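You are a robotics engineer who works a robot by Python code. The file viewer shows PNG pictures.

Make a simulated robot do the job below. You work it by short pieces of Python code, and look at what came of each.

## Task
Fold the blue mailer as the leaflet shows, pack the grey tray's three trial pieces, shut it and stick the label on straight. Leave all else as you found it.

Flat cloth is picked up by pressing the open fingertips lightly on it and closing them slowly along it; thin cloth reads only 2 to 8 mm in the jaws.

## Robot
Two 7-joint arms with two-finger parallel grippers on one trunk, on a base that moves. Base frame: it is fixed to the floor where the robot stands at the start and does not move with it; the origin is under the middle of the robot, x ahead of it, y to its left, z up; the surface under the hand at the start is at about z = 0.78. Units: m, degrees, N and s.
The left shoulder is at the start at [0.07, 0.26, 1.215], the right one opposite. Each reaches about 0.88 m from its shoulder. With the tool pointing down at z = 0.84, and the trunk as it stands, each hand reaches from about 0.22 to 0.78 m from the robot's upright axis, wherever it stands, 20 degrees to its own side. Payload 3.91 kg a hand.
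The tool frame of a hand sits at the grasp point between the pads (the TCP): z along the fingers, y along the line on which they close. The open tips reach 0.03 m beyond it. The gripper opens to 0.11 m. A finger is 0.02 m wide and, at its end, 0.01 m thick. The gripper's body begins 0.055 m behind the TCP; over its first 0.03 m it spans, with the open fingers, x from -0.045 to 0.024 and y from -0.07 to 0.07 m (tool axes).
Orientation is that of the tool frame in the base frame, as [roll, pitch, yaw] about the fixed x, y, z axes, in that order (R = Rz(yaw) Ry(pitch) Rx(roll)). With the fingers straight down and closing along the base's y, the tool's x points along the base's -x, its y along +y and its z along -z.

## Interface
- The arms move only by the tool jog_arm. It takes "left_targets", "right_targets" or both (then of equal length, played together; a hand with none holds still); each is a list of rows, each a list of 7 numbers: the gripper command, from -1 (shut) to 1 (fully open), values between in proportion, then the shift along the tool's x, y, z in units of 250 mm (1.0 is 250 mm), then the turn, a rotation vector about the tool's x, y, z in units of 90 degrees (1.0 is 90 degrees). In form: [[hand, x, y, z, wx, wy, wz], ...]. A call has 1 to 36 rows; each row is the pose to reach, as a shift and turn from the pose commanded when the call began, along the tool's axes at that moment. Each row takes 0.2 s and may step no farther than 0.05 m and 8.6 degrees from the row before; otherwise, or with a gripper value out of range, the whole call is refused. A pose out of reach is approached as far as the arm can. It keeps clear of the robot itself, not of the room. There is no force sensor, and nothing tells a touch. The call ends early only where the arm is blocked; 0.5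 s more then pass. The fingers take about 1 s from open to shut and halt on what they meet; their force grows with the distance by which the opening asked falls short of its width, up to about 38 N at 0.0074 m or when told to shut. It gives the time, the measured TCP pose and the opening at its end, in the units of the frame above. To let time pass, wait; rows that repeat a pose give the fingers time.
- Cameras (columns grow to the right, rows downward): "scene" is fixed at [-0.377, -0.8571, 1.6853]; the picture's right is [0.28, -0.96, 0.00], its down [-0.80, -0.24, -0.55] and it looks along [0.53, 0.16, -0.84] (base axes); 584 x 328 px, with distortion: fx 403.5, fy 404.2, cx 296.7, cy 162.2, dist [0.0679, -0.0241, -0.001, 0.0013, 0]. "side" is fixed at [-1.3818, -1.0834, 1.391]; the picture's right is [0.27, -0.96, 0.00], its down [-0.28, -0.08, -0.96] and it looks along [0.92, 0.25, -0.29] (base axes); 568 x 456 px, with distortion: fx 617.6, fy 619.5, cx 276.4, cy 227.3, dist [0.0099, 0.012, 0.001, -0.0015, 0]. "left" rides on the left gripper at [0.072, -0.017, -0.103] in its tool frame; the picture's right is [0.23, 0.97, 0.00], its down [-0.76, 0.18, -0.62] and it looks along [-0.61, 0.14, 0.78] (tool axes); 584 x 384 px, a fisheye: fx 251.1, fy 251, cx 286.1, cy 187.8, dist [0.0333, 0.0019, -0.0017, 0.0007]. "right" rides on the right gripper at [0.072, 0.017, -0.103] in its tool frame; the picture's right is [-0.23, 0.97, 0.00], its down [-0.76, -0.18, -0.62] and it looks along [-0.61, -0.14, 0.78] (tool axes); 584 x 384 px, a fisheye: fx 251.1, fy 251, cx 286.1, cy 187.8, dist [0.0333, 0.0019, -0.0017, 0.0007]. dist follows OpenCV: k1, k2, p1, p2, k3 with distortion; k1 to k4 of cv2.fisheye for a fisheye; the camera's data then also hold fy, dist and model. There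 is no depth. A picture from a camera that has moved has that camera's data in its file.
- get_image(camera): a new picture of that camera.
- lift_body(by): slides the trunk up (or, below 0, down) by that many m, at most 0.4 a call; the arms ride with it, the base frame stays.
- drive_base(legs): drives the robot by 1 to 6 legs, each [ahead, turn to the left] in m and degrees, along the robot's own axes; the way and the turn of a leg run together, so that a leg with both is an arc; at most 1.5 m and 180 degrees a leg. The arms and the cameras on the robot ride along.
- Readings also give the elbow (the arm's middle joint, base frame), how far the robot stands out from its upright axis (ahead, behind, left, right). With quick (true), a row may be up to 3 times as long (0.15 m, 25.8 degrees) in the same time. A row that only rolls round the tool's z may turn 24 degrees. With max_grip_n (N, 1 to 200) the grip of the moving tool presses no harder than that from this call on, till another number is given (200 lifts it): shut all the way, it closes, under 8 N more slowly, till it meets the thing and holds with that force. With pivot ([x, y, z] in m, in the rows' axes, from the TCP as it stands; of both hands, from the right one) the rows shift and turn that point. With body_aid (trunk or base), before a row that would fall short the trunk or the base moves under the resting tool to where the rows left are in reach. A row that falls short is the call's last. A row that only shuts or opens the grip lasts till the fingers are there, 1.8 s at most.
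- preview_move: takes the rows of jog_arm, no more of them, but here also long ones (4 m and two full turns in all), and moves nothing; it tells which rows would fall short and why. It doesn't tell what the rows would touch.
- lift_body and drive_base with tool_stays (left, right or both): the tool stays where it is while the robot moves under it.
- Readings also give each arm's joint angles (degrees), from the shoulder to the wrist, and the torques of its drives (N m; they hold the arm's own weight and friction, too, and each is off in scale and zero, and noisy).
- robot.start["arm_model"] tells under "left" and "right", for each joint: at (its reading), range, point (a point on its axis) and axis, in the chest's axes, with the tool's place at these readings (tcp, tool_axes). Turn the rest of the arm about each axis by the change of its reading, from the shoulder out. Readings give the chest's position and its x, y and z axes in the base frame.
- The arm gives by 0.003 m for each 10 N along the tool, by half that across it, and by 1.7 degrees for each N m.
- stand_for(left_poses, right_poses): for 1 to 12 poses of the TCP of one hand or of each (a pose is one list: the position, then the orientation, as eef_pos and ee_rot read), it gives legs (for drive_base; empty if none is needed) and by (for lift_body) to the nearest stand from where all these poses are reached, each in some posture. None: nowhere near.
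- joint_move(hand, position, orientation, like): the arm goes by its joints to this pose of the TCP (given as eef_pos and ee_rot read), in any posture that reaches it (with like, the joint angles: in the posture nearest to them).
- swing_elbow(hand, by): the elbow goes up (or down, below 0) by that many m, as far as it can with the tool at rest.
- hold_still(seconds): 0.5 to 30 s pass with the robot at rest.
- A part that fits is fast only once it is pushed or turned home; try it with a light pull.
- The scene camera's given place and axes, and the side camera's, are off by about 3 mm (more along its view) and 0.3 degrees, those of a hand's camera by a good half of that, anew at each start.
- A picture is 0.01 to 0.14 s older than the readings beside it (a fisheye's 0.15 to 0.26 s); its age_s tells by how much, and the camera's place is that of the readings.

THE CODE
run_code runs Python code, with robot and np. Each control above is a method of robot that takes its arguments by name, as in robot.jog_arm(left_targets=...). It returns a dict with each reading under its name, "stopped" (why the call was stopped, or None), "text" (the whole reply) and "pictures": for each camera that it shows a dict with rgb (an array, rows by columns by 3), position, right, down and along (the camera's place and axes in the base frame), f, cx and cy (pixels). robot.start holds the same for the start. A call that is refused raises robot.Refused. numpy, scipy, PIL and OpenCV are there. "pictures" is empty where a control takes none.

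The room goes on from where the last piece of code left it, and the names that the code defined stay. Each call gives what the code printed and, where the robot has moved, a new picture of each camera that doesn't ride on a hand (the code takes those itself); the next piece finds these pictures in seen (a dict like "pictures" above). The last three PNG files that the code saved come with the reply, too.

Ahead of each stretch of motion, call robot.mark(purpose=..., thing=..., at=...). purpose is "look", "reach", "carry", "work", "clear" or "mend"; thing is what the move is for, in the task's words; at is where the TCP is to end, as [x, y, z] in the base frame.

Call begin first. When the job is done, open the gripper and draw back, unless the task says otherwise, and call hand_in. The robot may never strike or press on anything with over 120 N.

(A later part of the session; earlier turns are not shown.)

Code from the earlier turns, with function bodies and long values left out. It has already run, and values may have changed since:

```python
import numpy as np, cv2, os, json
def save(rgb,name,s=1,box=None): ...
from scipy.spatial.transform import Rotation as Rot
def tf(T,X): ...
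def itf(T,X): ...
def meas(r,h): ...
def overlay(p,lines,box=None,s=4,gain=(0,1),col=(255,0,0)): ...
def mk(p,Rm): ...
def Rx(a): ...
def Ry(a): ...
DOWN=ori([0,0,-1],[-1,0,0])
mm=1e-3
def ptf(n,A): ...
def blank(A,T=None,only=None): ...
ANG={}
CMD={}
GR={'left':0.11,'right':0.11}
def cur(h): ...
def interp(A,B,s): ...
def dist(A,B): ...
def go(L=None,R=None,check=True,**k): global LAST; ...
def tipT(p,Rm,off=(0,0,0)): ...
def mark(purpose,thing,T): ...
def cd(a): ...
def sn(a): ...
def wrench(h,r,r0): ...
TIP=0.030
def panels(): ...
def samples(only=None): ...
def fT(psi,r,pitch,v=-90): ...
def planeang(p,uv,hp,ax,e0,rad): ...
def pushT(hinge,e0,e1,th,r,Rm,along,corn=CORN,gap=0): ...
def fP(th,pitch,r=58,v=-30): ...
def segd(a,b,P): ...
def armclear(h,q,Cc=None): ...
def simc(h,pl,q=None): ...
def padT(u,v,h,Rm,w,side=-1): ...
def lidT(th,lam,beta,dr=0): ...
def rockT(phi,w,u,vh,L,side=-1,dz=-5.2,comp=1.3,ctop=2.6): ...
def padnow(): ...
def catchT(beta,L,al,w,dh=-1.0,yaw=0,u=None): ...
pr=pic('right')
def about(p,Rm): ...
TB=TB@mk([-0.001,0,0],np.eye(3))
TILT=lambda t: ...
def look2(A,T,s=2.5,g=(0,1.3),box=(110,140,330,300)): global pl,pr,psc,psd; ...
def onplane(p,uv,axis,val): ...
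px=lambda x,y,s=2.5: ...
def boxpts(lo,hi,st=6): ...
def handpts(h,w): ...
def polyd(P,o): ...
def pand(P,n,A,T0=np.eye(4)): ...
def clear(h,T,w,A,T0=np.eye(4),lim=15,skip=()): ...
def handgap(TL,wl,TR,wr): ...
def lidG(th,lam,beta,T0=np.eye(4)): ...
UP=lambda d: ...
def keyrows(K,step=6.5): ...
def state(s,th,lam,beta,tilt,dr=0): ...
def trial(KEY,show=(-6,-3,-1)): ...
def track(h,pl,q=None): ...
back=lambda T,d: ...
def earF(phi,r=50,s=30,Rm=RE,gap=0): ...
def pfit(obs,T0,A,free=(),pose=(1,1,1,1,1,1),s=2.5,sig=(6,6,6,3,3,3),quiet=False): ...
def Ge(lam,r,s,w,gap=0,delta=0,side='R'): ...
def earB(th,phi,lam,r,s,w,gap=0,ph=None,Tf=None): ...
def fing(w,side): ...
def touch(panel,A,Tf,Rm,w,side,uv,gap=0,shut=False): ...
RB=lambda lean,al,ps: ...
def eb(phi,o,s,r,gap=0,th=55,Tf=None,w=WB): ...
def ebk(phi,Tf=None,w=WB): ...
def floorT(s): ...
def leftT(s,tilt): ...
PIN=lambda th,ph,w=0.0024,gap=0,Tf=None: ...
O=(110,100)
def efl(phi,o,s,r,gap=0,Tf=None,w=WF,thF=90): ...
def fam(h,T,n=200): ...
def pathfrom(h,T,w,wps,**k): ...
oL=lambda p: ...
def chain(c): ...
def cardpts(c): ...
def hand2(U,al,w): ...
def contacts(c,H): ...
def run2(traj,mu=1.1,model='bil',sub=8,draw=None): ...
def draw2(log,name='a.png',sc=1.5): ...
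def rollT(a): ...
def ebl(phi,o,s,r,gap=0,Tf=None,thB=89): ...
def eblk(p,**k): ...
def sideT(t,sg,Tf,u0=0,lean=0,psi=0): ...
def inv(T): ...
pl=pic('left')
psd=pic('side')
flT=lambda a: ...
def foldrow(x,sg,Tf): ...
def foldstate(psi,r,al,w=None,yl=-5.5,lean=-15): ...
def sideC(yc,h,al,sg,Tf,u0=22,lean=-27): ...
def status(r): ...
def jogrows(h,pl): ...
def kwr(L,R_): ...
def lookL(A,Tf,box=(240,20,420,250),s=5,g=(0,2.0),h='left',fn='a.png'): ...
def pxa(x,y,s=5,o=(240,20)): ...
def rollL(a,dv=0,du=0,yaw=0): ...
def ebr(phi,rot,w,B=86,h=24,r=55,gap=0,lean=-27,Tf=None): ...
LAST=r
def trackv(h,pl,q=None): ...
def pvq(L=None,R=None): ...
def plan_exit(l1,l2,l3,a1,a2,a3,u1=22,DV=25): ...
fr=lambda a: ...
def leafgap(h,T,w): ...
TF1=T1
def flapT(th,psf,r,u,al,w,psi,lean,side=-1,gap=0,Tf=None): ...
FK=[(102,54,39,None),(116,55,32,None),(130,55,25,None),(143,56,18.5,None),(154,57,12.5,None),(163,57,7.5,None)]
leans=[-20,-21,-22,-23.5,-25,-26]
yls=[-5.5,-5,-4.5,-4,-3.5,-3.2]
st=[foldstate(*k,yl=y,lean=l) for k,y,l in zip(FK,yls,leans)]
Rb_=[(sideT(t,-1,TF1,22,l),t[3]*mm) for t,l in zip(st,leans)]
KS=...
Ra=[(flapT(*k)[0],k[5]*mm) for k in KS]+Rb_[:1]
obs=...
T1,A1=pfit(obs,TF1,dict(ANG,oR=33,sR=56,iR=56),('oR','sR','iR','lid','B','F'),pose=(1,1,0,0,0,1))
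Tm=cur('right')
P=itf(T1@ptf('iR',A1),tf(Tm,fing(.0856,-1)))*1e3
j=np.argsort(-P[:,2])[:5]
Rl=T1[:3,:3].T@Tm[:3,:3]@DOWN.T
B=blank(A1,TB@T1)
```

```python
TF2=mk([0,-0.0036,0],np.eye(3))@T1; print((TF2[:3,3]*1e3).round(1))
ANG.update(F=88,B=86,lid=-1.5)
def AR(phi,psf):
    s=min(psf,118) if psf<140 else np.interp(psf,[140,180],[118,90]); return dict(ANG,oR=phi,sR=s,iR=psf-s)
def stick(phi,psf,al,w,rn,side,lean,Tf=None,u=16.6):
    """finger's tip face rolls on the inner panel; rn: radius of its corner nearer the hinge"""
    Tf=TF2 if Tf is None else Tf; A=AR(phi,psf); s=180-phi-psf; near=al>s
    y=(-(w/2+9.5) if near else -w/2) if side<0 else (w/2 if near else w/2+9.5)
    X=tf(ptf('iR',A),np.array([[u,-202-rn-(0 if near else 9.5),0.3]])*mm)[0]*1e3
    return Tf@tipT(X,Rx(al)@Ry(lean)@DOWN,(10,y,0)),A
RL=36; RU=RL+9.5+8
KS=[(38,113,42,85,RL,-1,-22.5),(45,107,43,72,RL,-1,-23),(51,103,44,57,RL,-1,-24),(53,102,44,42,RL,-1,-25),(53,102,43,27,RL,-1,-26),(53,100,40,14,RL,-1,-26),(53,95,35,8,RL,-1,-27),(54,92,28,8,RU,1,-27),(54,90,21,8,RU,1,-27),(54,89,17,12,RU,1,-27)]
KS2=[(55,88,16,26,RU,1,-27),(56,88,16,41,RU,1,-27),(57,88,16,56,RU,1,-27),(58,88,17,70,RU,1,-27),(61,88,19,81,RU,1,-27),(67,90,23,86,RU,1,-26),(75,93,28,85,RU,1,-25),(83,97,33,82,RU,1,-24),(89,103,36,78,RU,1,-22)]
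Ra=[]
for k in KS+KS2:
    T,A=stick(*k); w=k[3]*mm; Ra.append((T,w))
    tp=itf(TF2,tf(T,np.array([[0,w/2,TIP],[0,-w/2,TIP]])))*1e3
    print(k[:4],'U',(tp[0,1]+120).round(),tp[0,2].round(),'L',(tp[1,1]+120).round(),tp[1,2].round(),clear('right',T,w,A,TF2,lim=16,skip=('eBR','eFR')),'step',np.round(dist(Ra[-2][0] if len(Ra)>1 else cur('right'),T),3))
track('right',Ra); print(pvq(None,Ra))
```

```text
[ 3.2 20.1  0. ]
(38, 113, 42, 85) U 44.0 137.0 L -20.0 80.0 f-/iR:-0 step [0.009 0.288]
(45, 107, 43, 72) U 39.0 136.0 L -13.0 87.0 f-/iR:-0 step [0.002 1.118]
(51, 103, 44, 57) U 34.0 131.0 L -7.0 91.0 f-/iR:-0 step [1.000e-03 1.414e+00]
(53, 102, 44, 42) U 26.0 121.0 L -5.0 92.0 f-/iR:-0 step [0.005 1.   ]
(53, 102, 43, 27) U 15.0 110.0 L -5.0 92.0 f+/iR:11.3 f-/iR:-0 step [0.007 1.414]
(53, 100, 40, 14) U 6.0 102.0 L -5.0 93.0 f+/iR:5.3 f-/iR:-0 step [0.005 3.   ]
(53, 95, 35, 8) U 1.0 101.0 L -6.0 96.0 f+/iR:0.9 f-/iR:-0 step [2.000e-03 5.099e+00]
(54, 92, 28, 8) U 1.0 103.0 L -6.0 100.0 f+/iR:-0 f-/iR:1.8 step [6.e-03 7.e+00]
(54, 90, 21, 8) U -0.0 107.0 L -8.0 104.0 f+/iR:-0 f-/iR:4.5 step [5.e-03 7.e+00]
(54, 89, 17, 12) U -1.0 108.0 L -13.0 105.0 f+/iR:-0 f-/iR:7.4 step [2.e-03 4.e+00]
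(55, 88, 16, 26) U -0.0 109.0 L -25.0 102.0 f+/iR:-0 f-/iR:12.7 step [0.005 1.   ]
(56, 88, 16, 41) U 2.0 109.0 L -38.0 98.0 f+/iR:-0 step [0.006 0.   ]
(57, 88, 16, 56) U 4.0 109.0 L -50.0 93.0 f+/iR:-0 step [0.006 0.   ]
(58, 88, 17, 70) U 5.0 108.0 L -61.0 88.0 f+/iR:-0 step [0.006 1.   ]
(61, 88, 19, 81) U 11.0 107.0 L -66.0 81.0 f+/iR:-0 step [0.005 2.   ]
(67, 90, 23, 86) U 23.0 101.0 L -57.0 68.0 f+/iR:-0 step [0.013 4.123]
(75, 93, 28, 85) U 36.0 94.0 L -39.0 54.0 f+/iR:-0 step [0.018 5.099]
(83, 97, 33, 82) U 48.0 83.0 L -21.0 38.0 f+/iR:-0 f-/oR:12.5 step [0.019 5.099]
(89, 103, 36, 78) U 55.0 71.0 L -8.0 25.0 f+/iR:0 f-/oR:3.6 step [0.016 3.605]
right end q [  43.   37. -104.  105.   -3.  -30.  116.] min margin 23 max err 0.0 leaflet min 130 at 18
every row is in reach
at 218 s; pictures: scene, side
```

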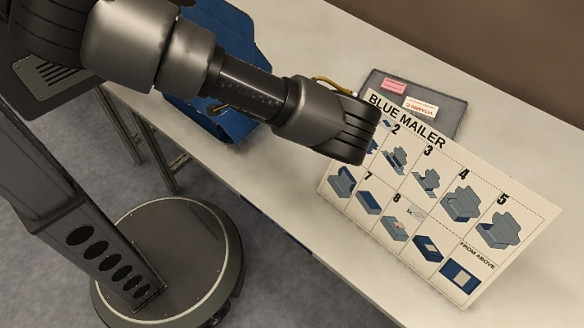

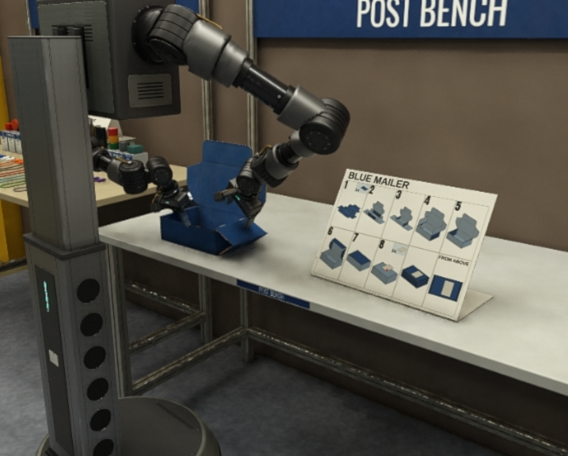

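```python
mark('mend','mailer right inner wall: lift it off the ears',Ra[4][0])
r=go(None,Ra[:5])
look2(AR(53,102),TB@TF2,box=(110,100,330,300))
```

```text
preview: every row is in reach
t 219.1 stopped None chest z 1.391
  left cmd [ 10.2 137.6  48.7] err [0.  1.9 0.7] rot [0.1 0.3 0.4] w 0.0093 q [ 12.  24. -81. 106.  57. -76.  32.]
  right cmd [  16.  -112.9  121. ] err [-1.  -0.1 -1. ] rot [ 1.3 -0.   0.2] w 0.027 q [  49.   43. -114.  112.   11.  -25.  116.]
at 219 s; pictures: scene, side, a.png, b.png, c.png
```

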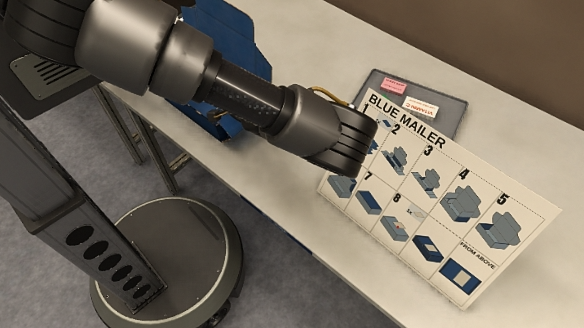

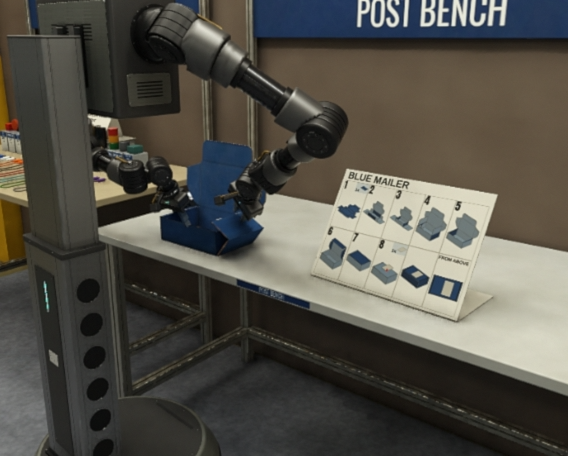

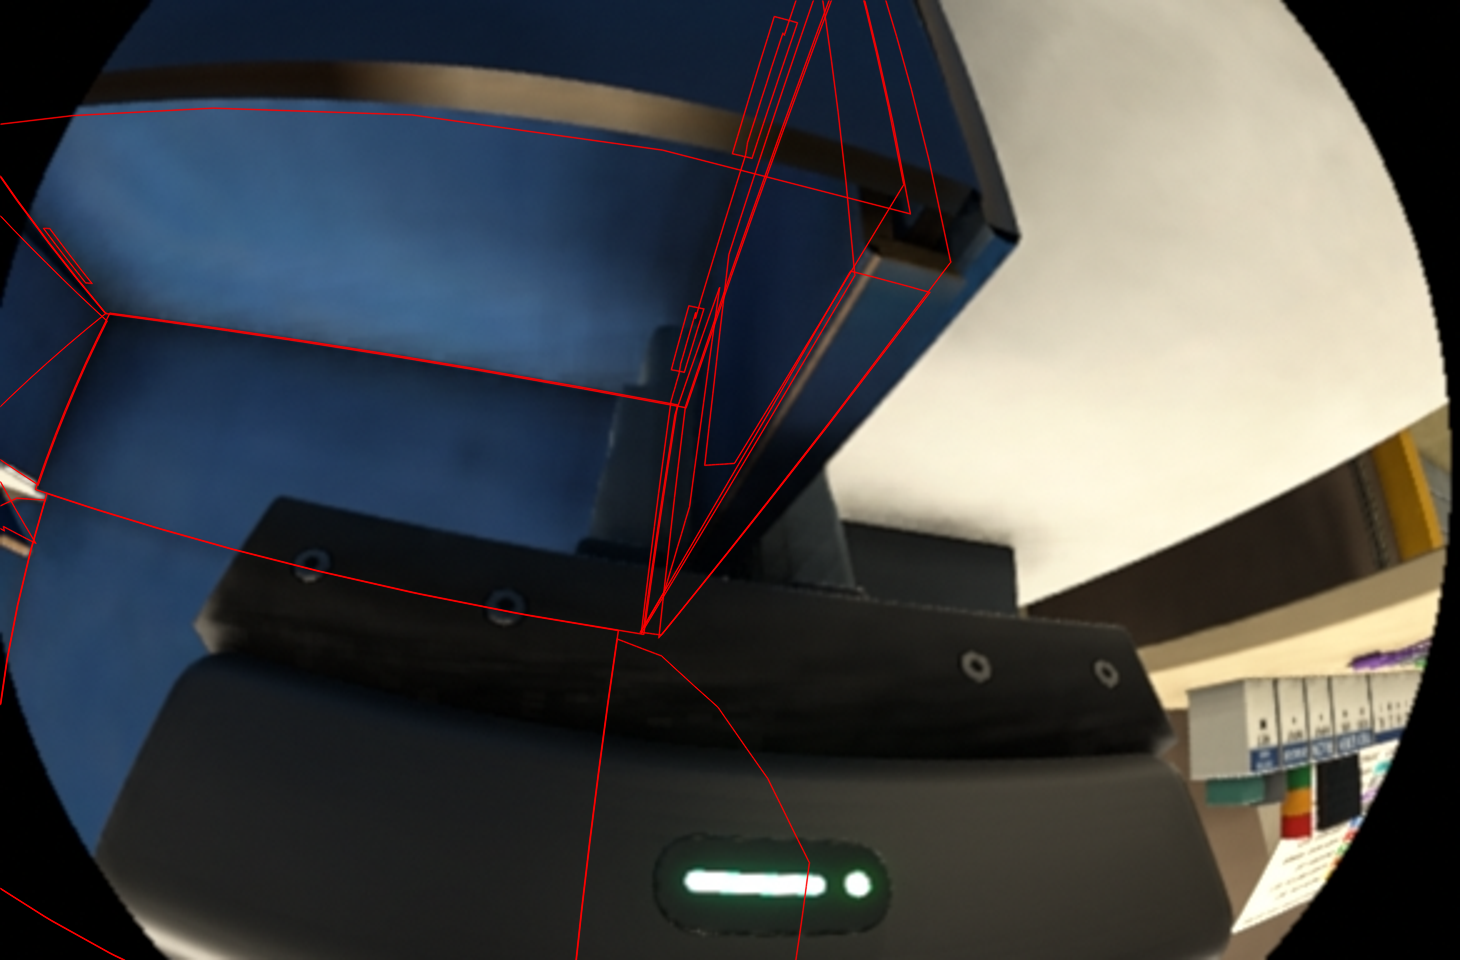

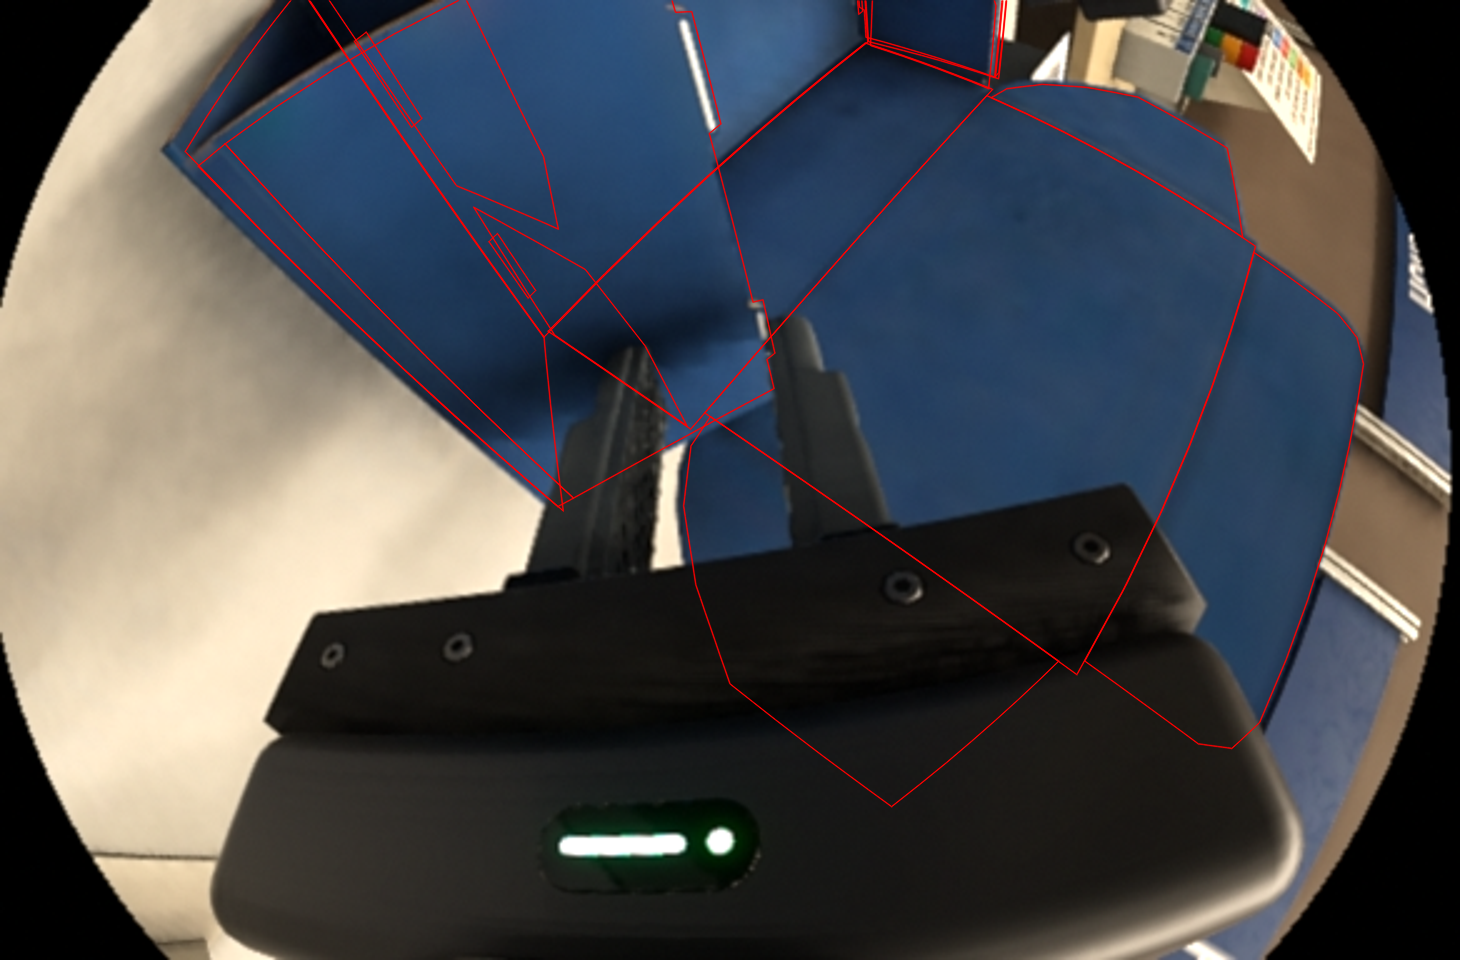

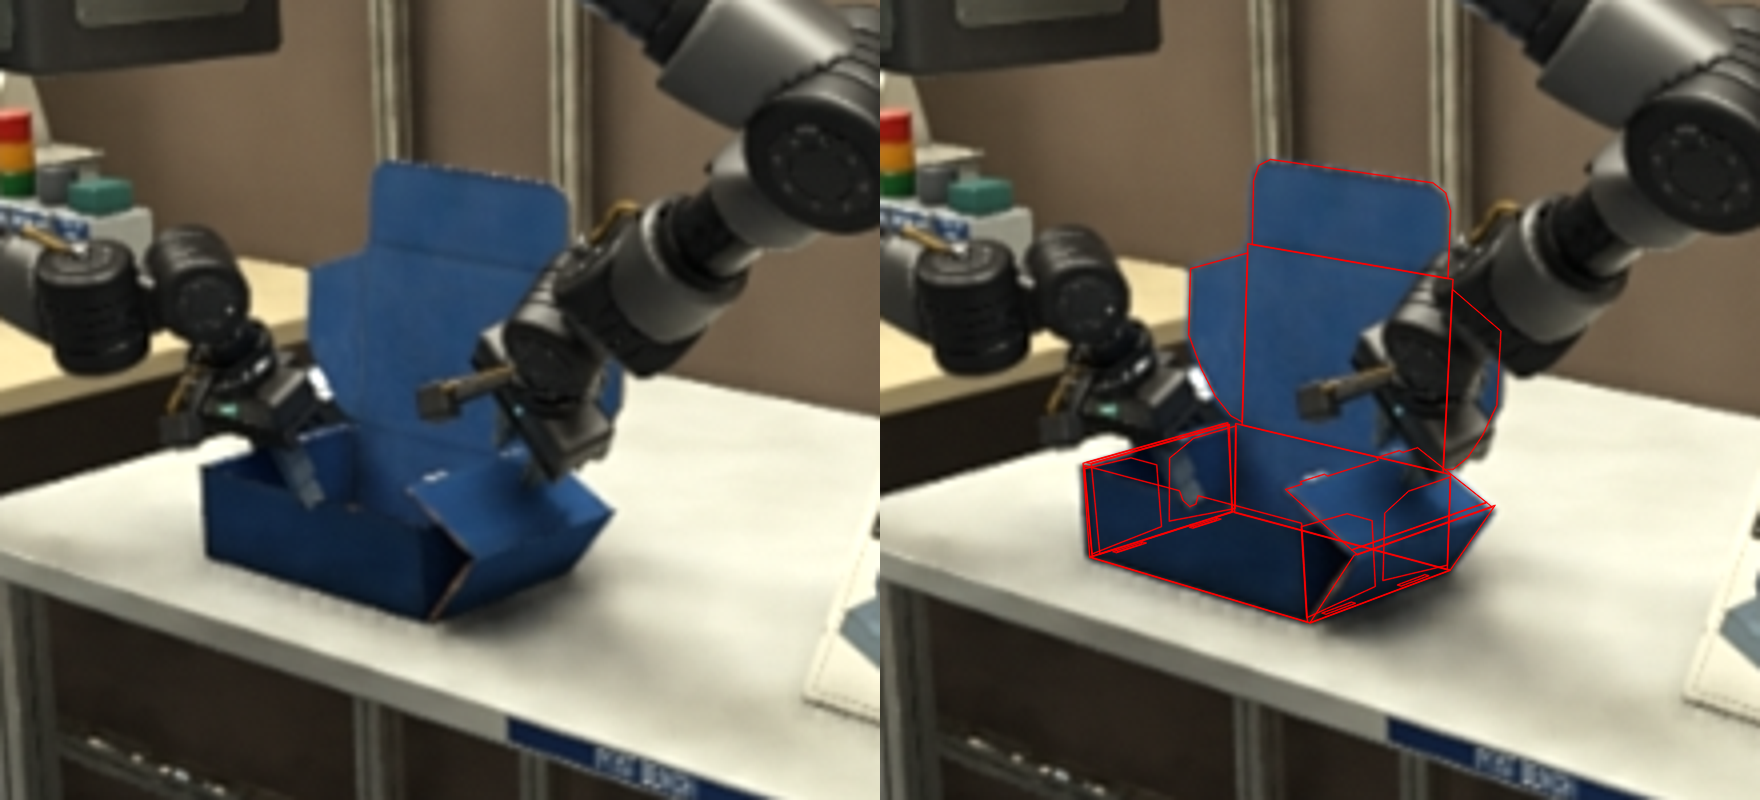

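```python
def resync(h,f=0.85):
    CMD[h]=interp(CMD[h],meas(LAST,h),f)
resync('right')
mark('mend','mailer right inner wall: change fingers',Ra[10][0])
r=go(None,Ra[5:11])
look2(AR(55,88),TB@TF2,box=(110,100,330,300))
save(np.hstack([overlay(pr,[],(180,60,400,260),4,(0,1.9)),overlay(pr,blank(AR(55,88),TB@TF2),(180,60,400,260),4,(0,1.9))]),'a.png')
```

```text
preview: every row is in reach
t 220.7 stopped None chest z 1.391
  left cmd [ 10.2 137.6  48.7] err [-0.1  1.6  0.7] rot [-0.   0.3  0.4] w 0.0093 q [ 12.  24. -81. 106.  57. -76.  32.]
  right cmd [  15.5 -119.7  131.4] err [ 0.2 -0.2 -1.1] rot [ 0.1 -0.4  0.1] w 0.0259 q [  58.   33. -114.  120.  -21.  -60.  135.]
at 221 s; pictures: scene, side, b.png, c.png, a.png
```

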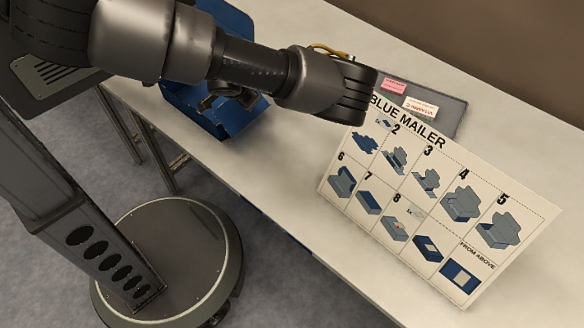

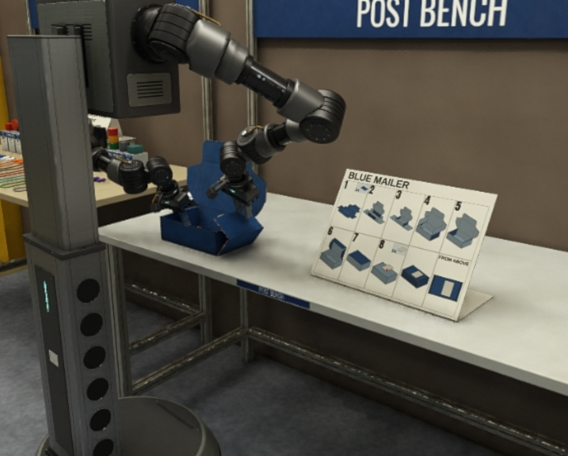

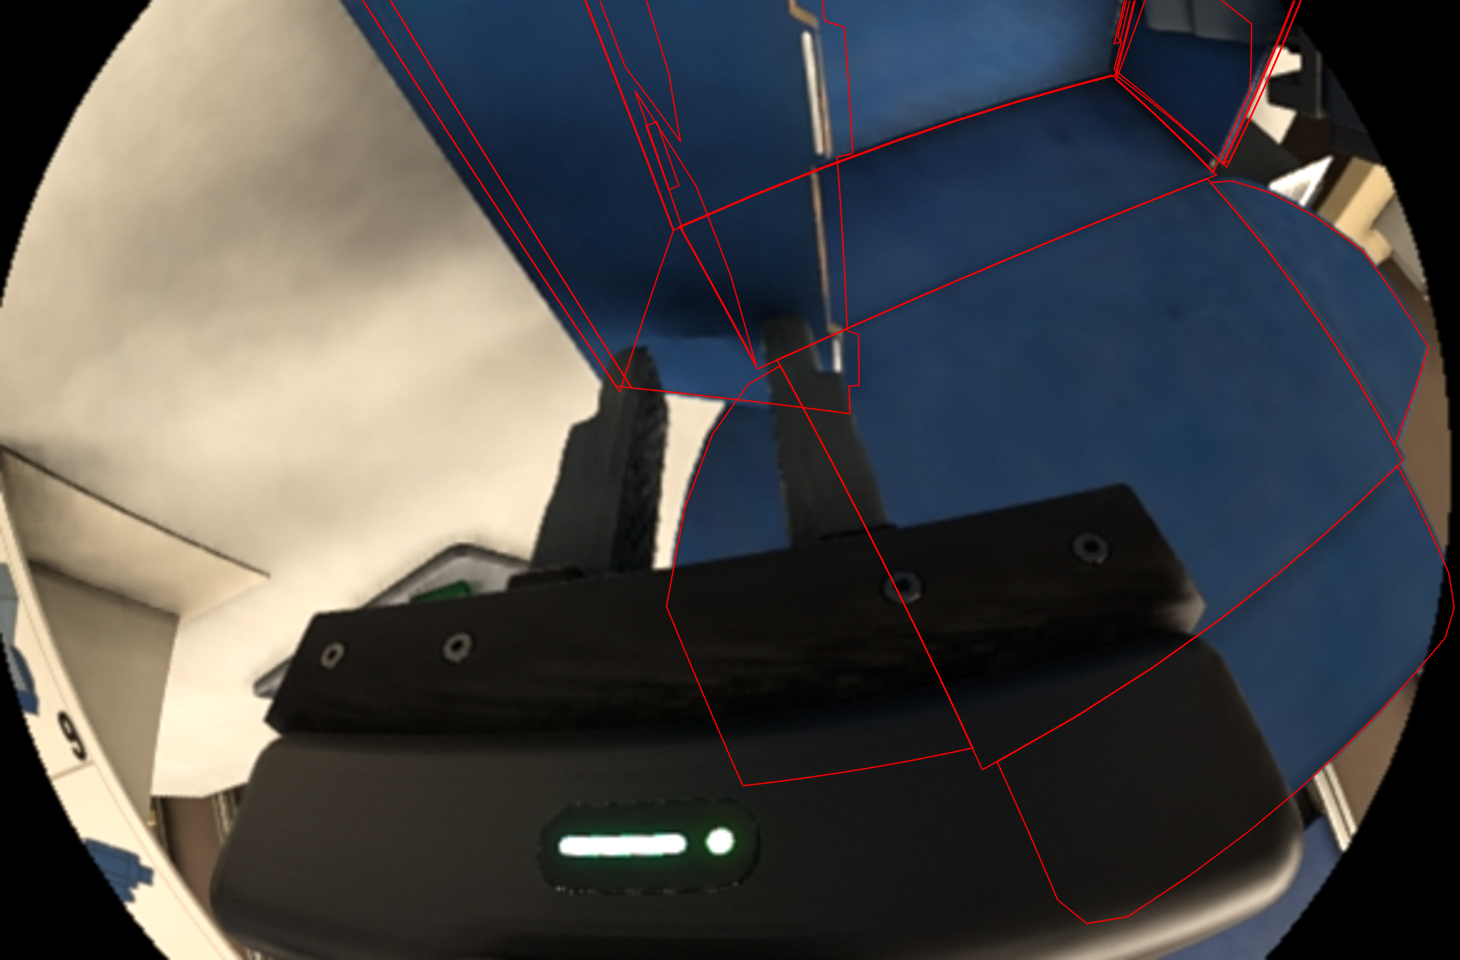

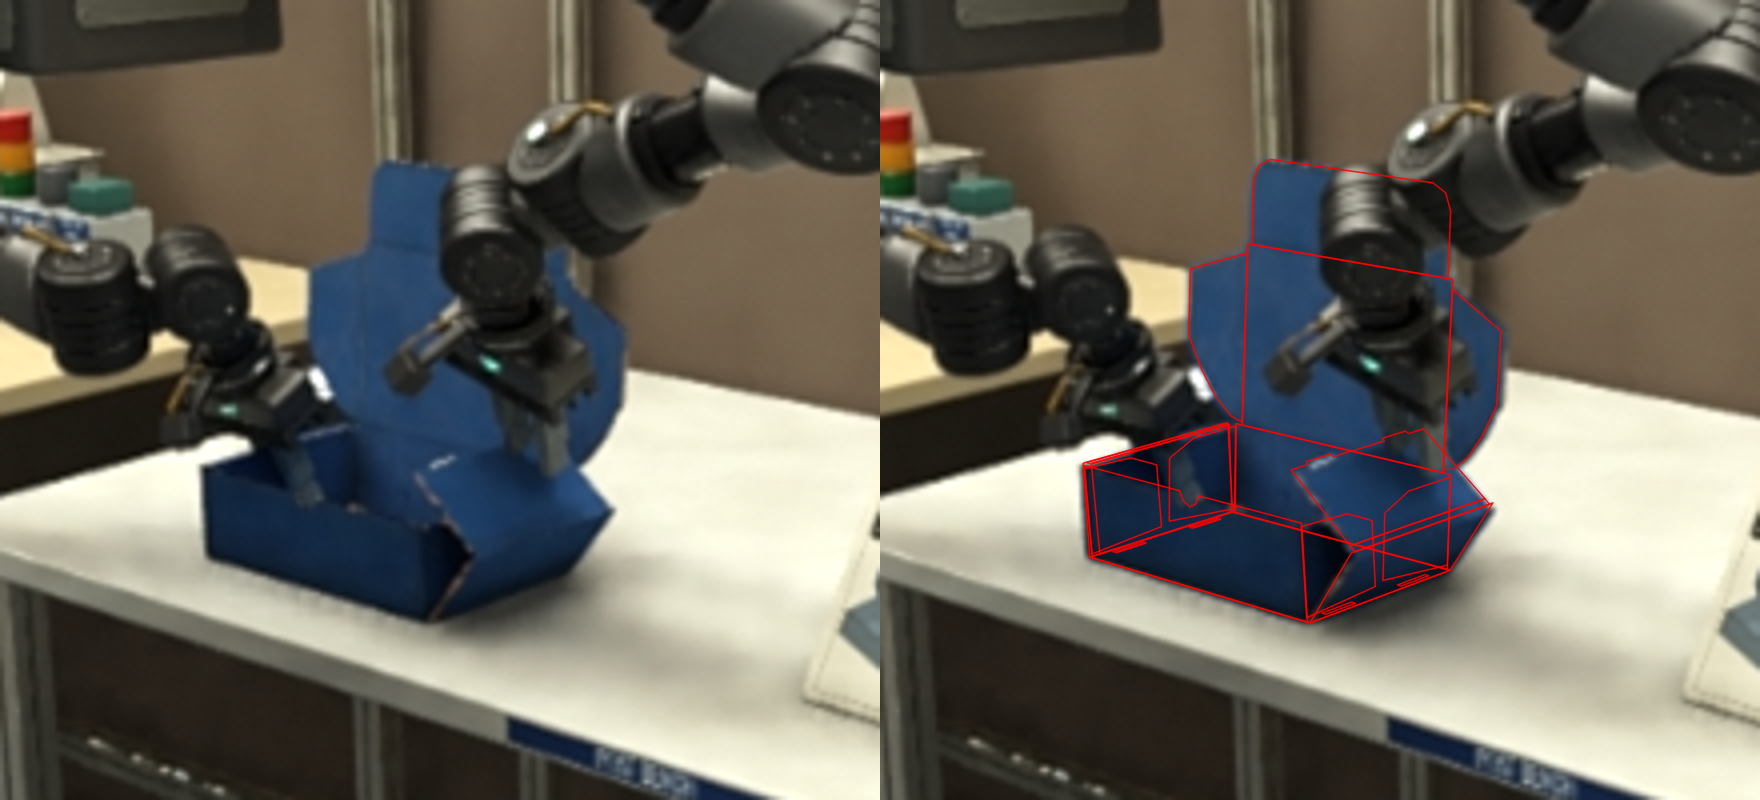

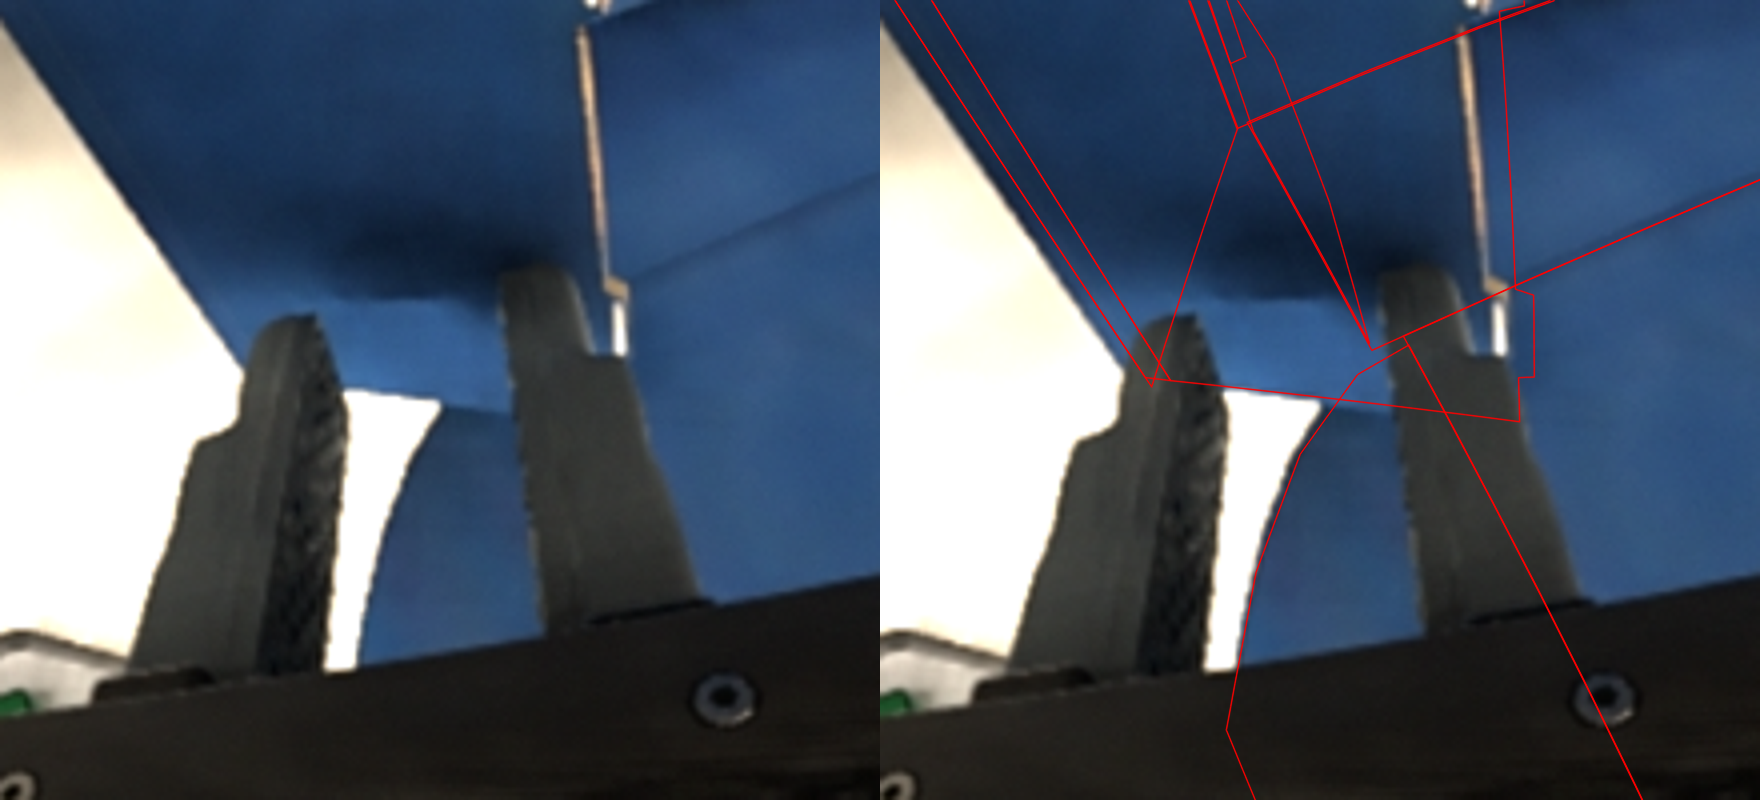

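```python
RU=57
def stickw(phi,psf,al,lean,gap=0.5,rn=None,Tf=None):
    Tf=TF2 if Tf is None else Tf; w=60.
    for i in range(6):
        T,A=stick(phi,psf,al,w,RU if rn is None else rn,1,lean,Tf); P=itf(Tf@ptf('oR',A),tf(T,fing(w*mm,-1)))*1e3; P=P[P[:,1]>-197]
        w+=(P[:,2].max()-0.3+gap)/max(cd(al),.5)
    return T,A,w
KS2=[(54,91,16,40,RU,1,-27),(55,94,15,55,RU,1,-27),(57,96,14,70,RU,1,-27),(60,96,16,83,RU,1,-27),(66,96,21,88,RU,1,-26),(74,97,27,87,RU,1,-25),(82,99,32,84,RU,1,-24),(87,103,35,80,RU,1,-23)]
Ra=[]
for k in KS2:
    T,A=stick(*k); w=k[3]*mm; Ra.append((T,w))
    print(k[:4],clear('right',T,w,A,TF2,lim=20,skip=('eBR','eFR')))
T,A,w=stickw(89,108,34,-22,gap=1.5); Ra.append((T,w*mm)); print(w,clear('right',T,w*mm,A,TF2,lim=20,skip=('eBR','eFR')))
mark('work','mailer right side wall: fold up and over',Ra[-1][0])
r=go(None,Ra)
look2(AR(89,108),TB@TF2,box=(110,100,330,300))
```

```text
(54, 91, 16, 40) f+/iR:-0 f-/iR:16.1
(55, 94, 15, 55) f+/iR:-0 f-/sR:18.3 f-/iR:17.8
(57, 96, 14, 70) f+/iR:-0 f-/sR:18.6
(60, 96, 16, 83) f+/iR:-0
(66, 96, 21, 88) f+/iR:-0
(74, 97, 27, 87) f+/iR:-0
(82, 99, 32, 84) f+/iR:0 f-/oR:12.3
(87, 103, 35, 80) f+/iR:0 f-/table:17.7 f-/oR:4.1
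76.19641759031198 f+/iR:-0 f-/table:13.7 f-/base:15.6 f-/oR:1.5
preview: every row is in reach
t 223.1 stopped None chest z 1.3911
  left cmd [ 10.2 137.6  48.7] err [-0.2  1.6  0.7] rot [-0.   0.3  0.5] w 0.0093 q [ 12.  24. -81. 106.  56. -76.  32.]
  right cmd [ 18.1 -89.6  66.4] err [0.1 2.5 3.5] rot [ 1.  -0.6 -0.1] w 0.0759 q [  50.   34. -116.  104.    4.  -31.  120.]
at 223 s; pictures: scene, side, a.png, b.png, c.png
```

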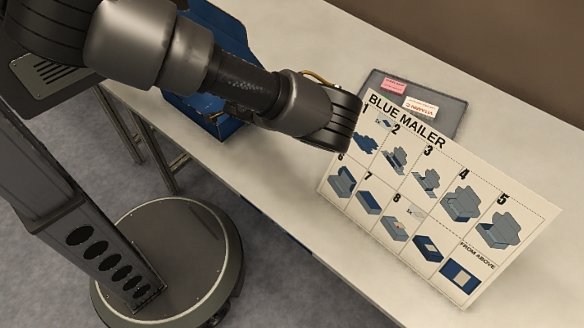

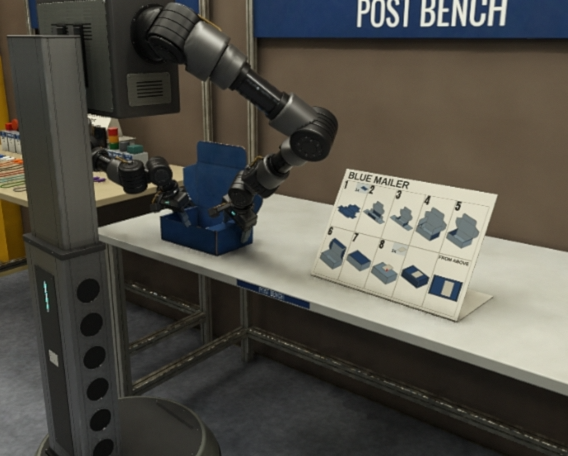

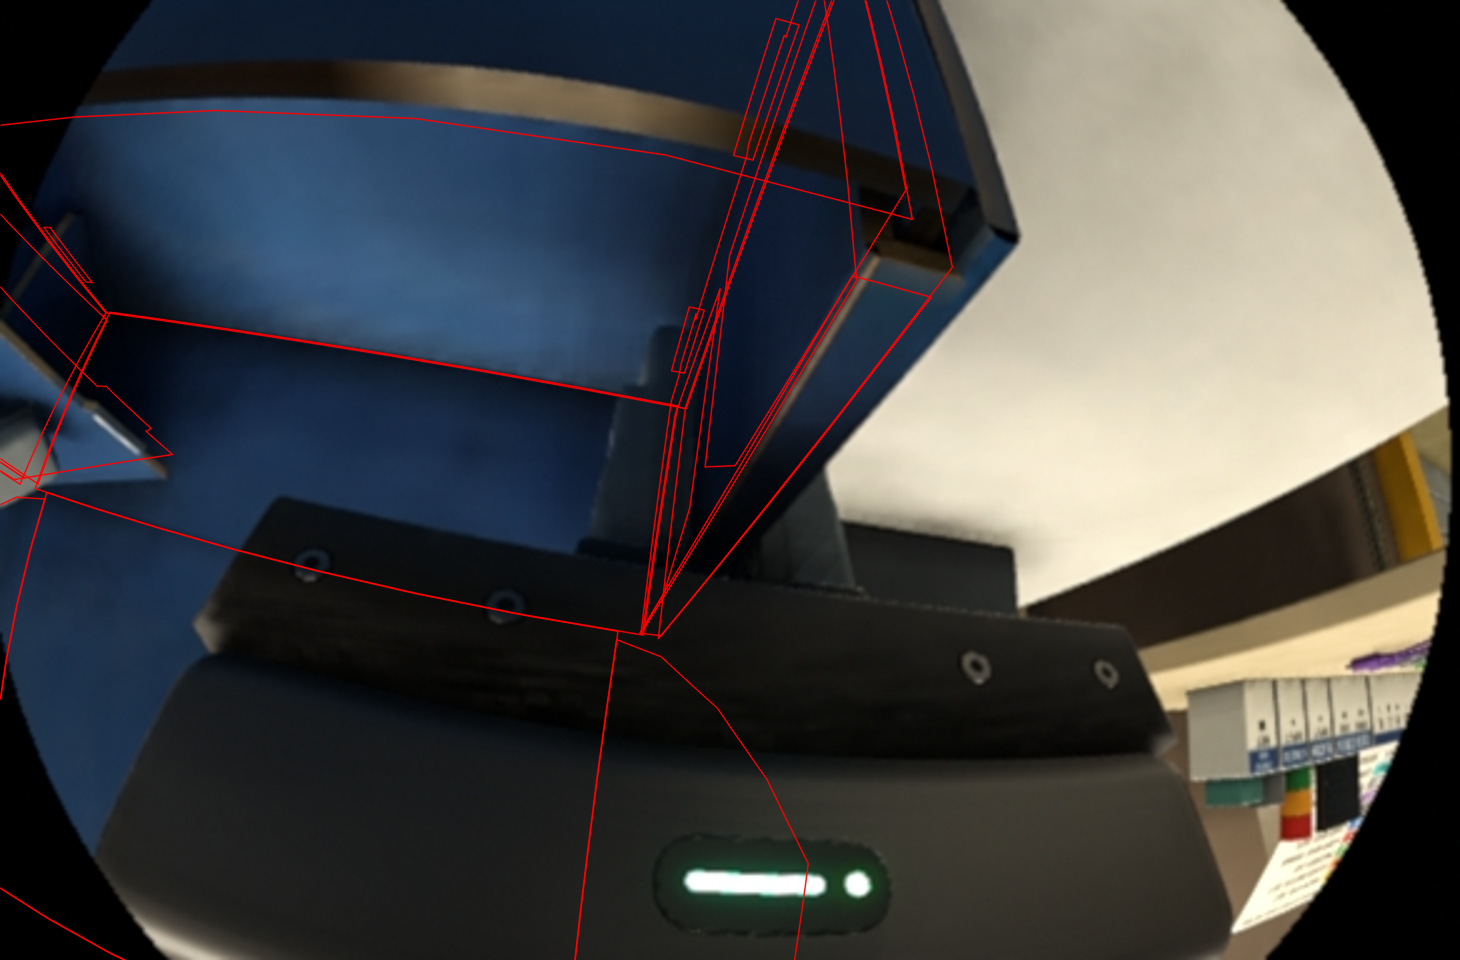

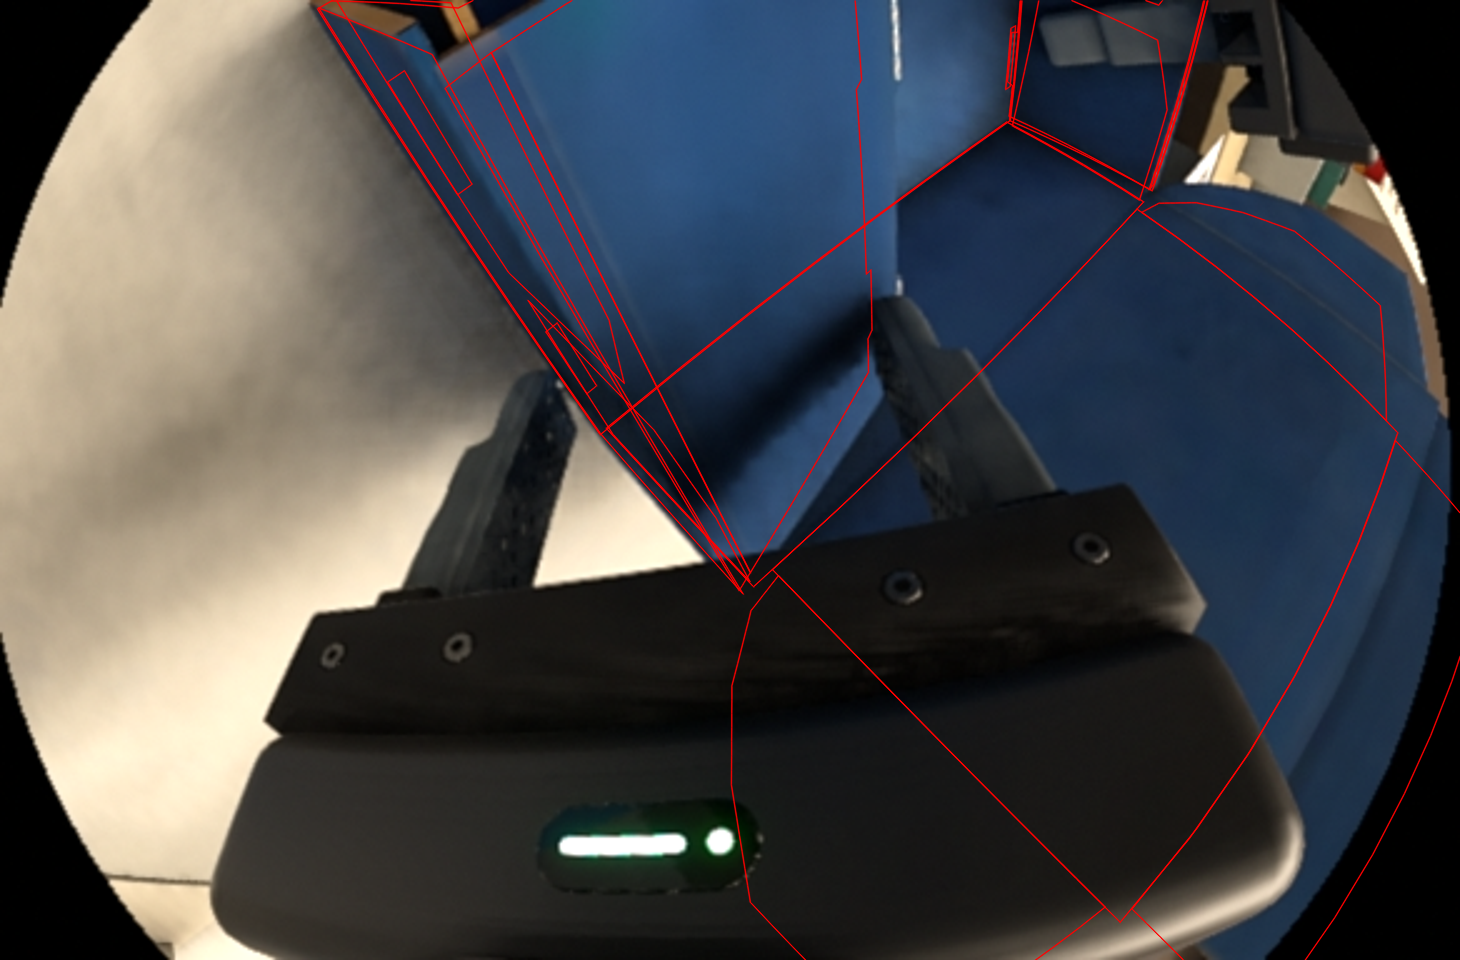

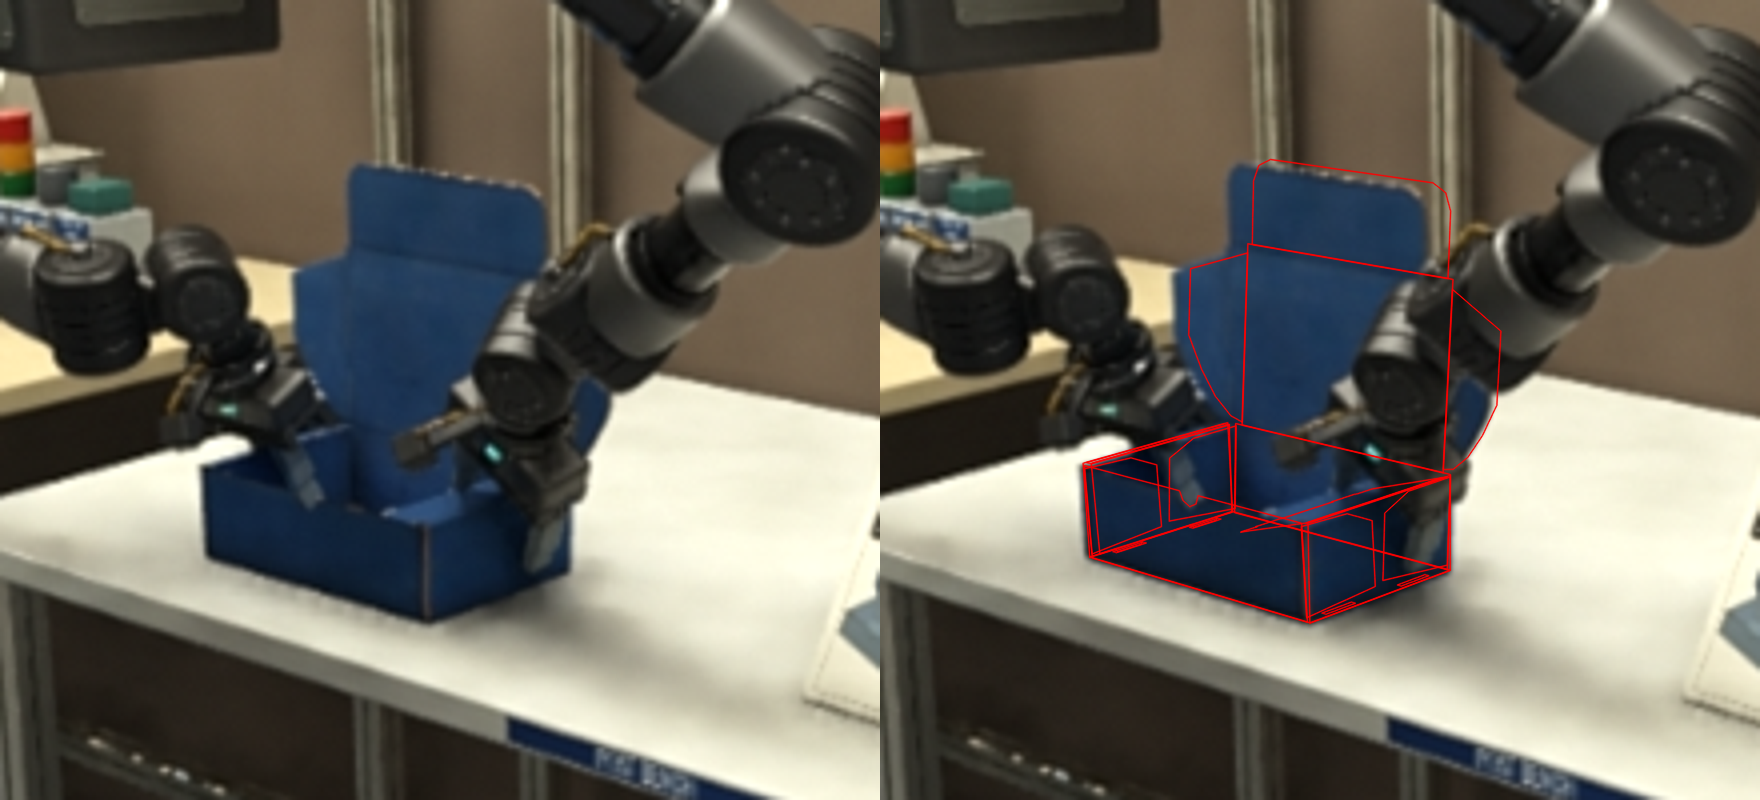

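```python
obs=[(pr,'oR',(-76.5,-120,0.3),(312,5)),(pr,'oR',(76.5,-120,0.3),(600,432)),(pr,'oR',(-76.5,-196,0.3),(400,37)),(pr,'sR',(-73,-196,0.3),(440,66)),(pr,'iR',(-28,-275.7,0.3),(898,80)),(pr,'iR',(28,-275.7,0.3),(899,280)),(pr,'base',(76.5,112),(1008,122)),(pr,'B',(151.5,110),(1150,192)),(pr,'lid',(299.5,109.5),(1440,412)),
(psd,'oR',(-76.5,-120,0.3),(428,622),4,O),(psd,'oR',(-76.5,-196,0.3),(425,524),4,O),(psd,'oR',(76.5,-120,0.3),(572,573),4,O),(psd,'lid',(299.5,107),(349,248),4,O),(psd,'tuck',(363,99),(352,171),4,O),(psd,'tuck',(363,-99),(538,195),4,O),
(psd,'F',(-76.5,120,0.3),(207,555),4,O),(psd,'F',(-152,119,0.3),(201,465),4,O),(pl,'base',(76.5,-117),(104,313)),(pl,'iR',(70.7,-275.7,0.3),(163,478)),(pl,'iR',(28,-275.7,0.3),(92,412)),(pl,'iR',(53,-275.7,0.3),(138,452)),(pl,'F',(-152,117,2.6),(950,222)),(pl,'eBR',(81.8,-189.7),(75,215))]
T1,A1=pfit(obs,TF2,dict(AR(89,100),eBR=105,B=91),('oR','sR','iR','lid','B','F','eBR'),pose=(1,1,0,0,0,1))
Tm=inv(TB)@meas(LAST,'right'); print(clear('right',Tm,0.0759,A1,T1,lim=15))
P=itf(T1@ptf('iR',A1),tf(Tm,fing(.0759,1)))*1e3; j=np.argsort(-P[:,2])[:3]; print('upper finger, nearest points (u,v,z) on the panel',P[j].round(1))
for p in[(133.5,-189.7),(146,-164),(81.8,-189.7)]: print(p,(tf(ptf('eBR',A1),np.array([[p[0],p[1],2.7]])*mm)*1e3).round(1))
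B=blank(A1,TB@T1); save(np.hstack([overlay(pl,[],(0,40,110,230),6,(0,2.6)),overlay(pl,B,(0,40,110,230),6,(0,2.6))]),'a.png')
save(np.hstack([overlay(pr,[],(110,0,400,240),3.3,(0,1.9)),overlay(pr,B,(110,0,400,240),3.3,(0,1.9))]),'b.png')
save(np.hstack([overlay(psd,[],(185,190,275,265),10,(0,2)),overlay(psd,B,(185,190,275,265),10,(0,2))]),'c.png')
```

```text
shift [-2.7  2.3  0. ] rot [ 0.  -0.   0.1] sd [0.5 0.3 0.  0.  0.  0.2] {'oR': (87.7, 0.3), 'sR': (86.5, 12.2), 'iR': (19.4, 13.0), 'lid': (1.1, 1.5), 'B': (89.0, 1.0), 'F': (89.6, 0.7), 'eBR': (118.9, 1.0)}
res px [3.5 1.6 1.3 1.2 0.5 0.4 1.8 2.7 5.7 0.5 0.4 1.3 0.5 0.8 0.2 1.4 1.  2.8
 0.6 2.8 1.8 0.4 0.8]
f+/iR:-1.2 f-/oR:-0.1
upper finger, nearest points (u,v,z) on the panel [[  19.5 -260.1    1.5]
 [  22.1 -259.3    0.7]
 [  24.8 -258.5    0. ]]
(133.5, -189.7) [[ 14.1 -81.4  60.3]]
(146, -164) [[ 36.9 -93.8  72.4]]
(81.8, -189.7) [[ 13.2 -81.4   8.6]]
at 223 s; pictures: a.png, b.png, c.png
```

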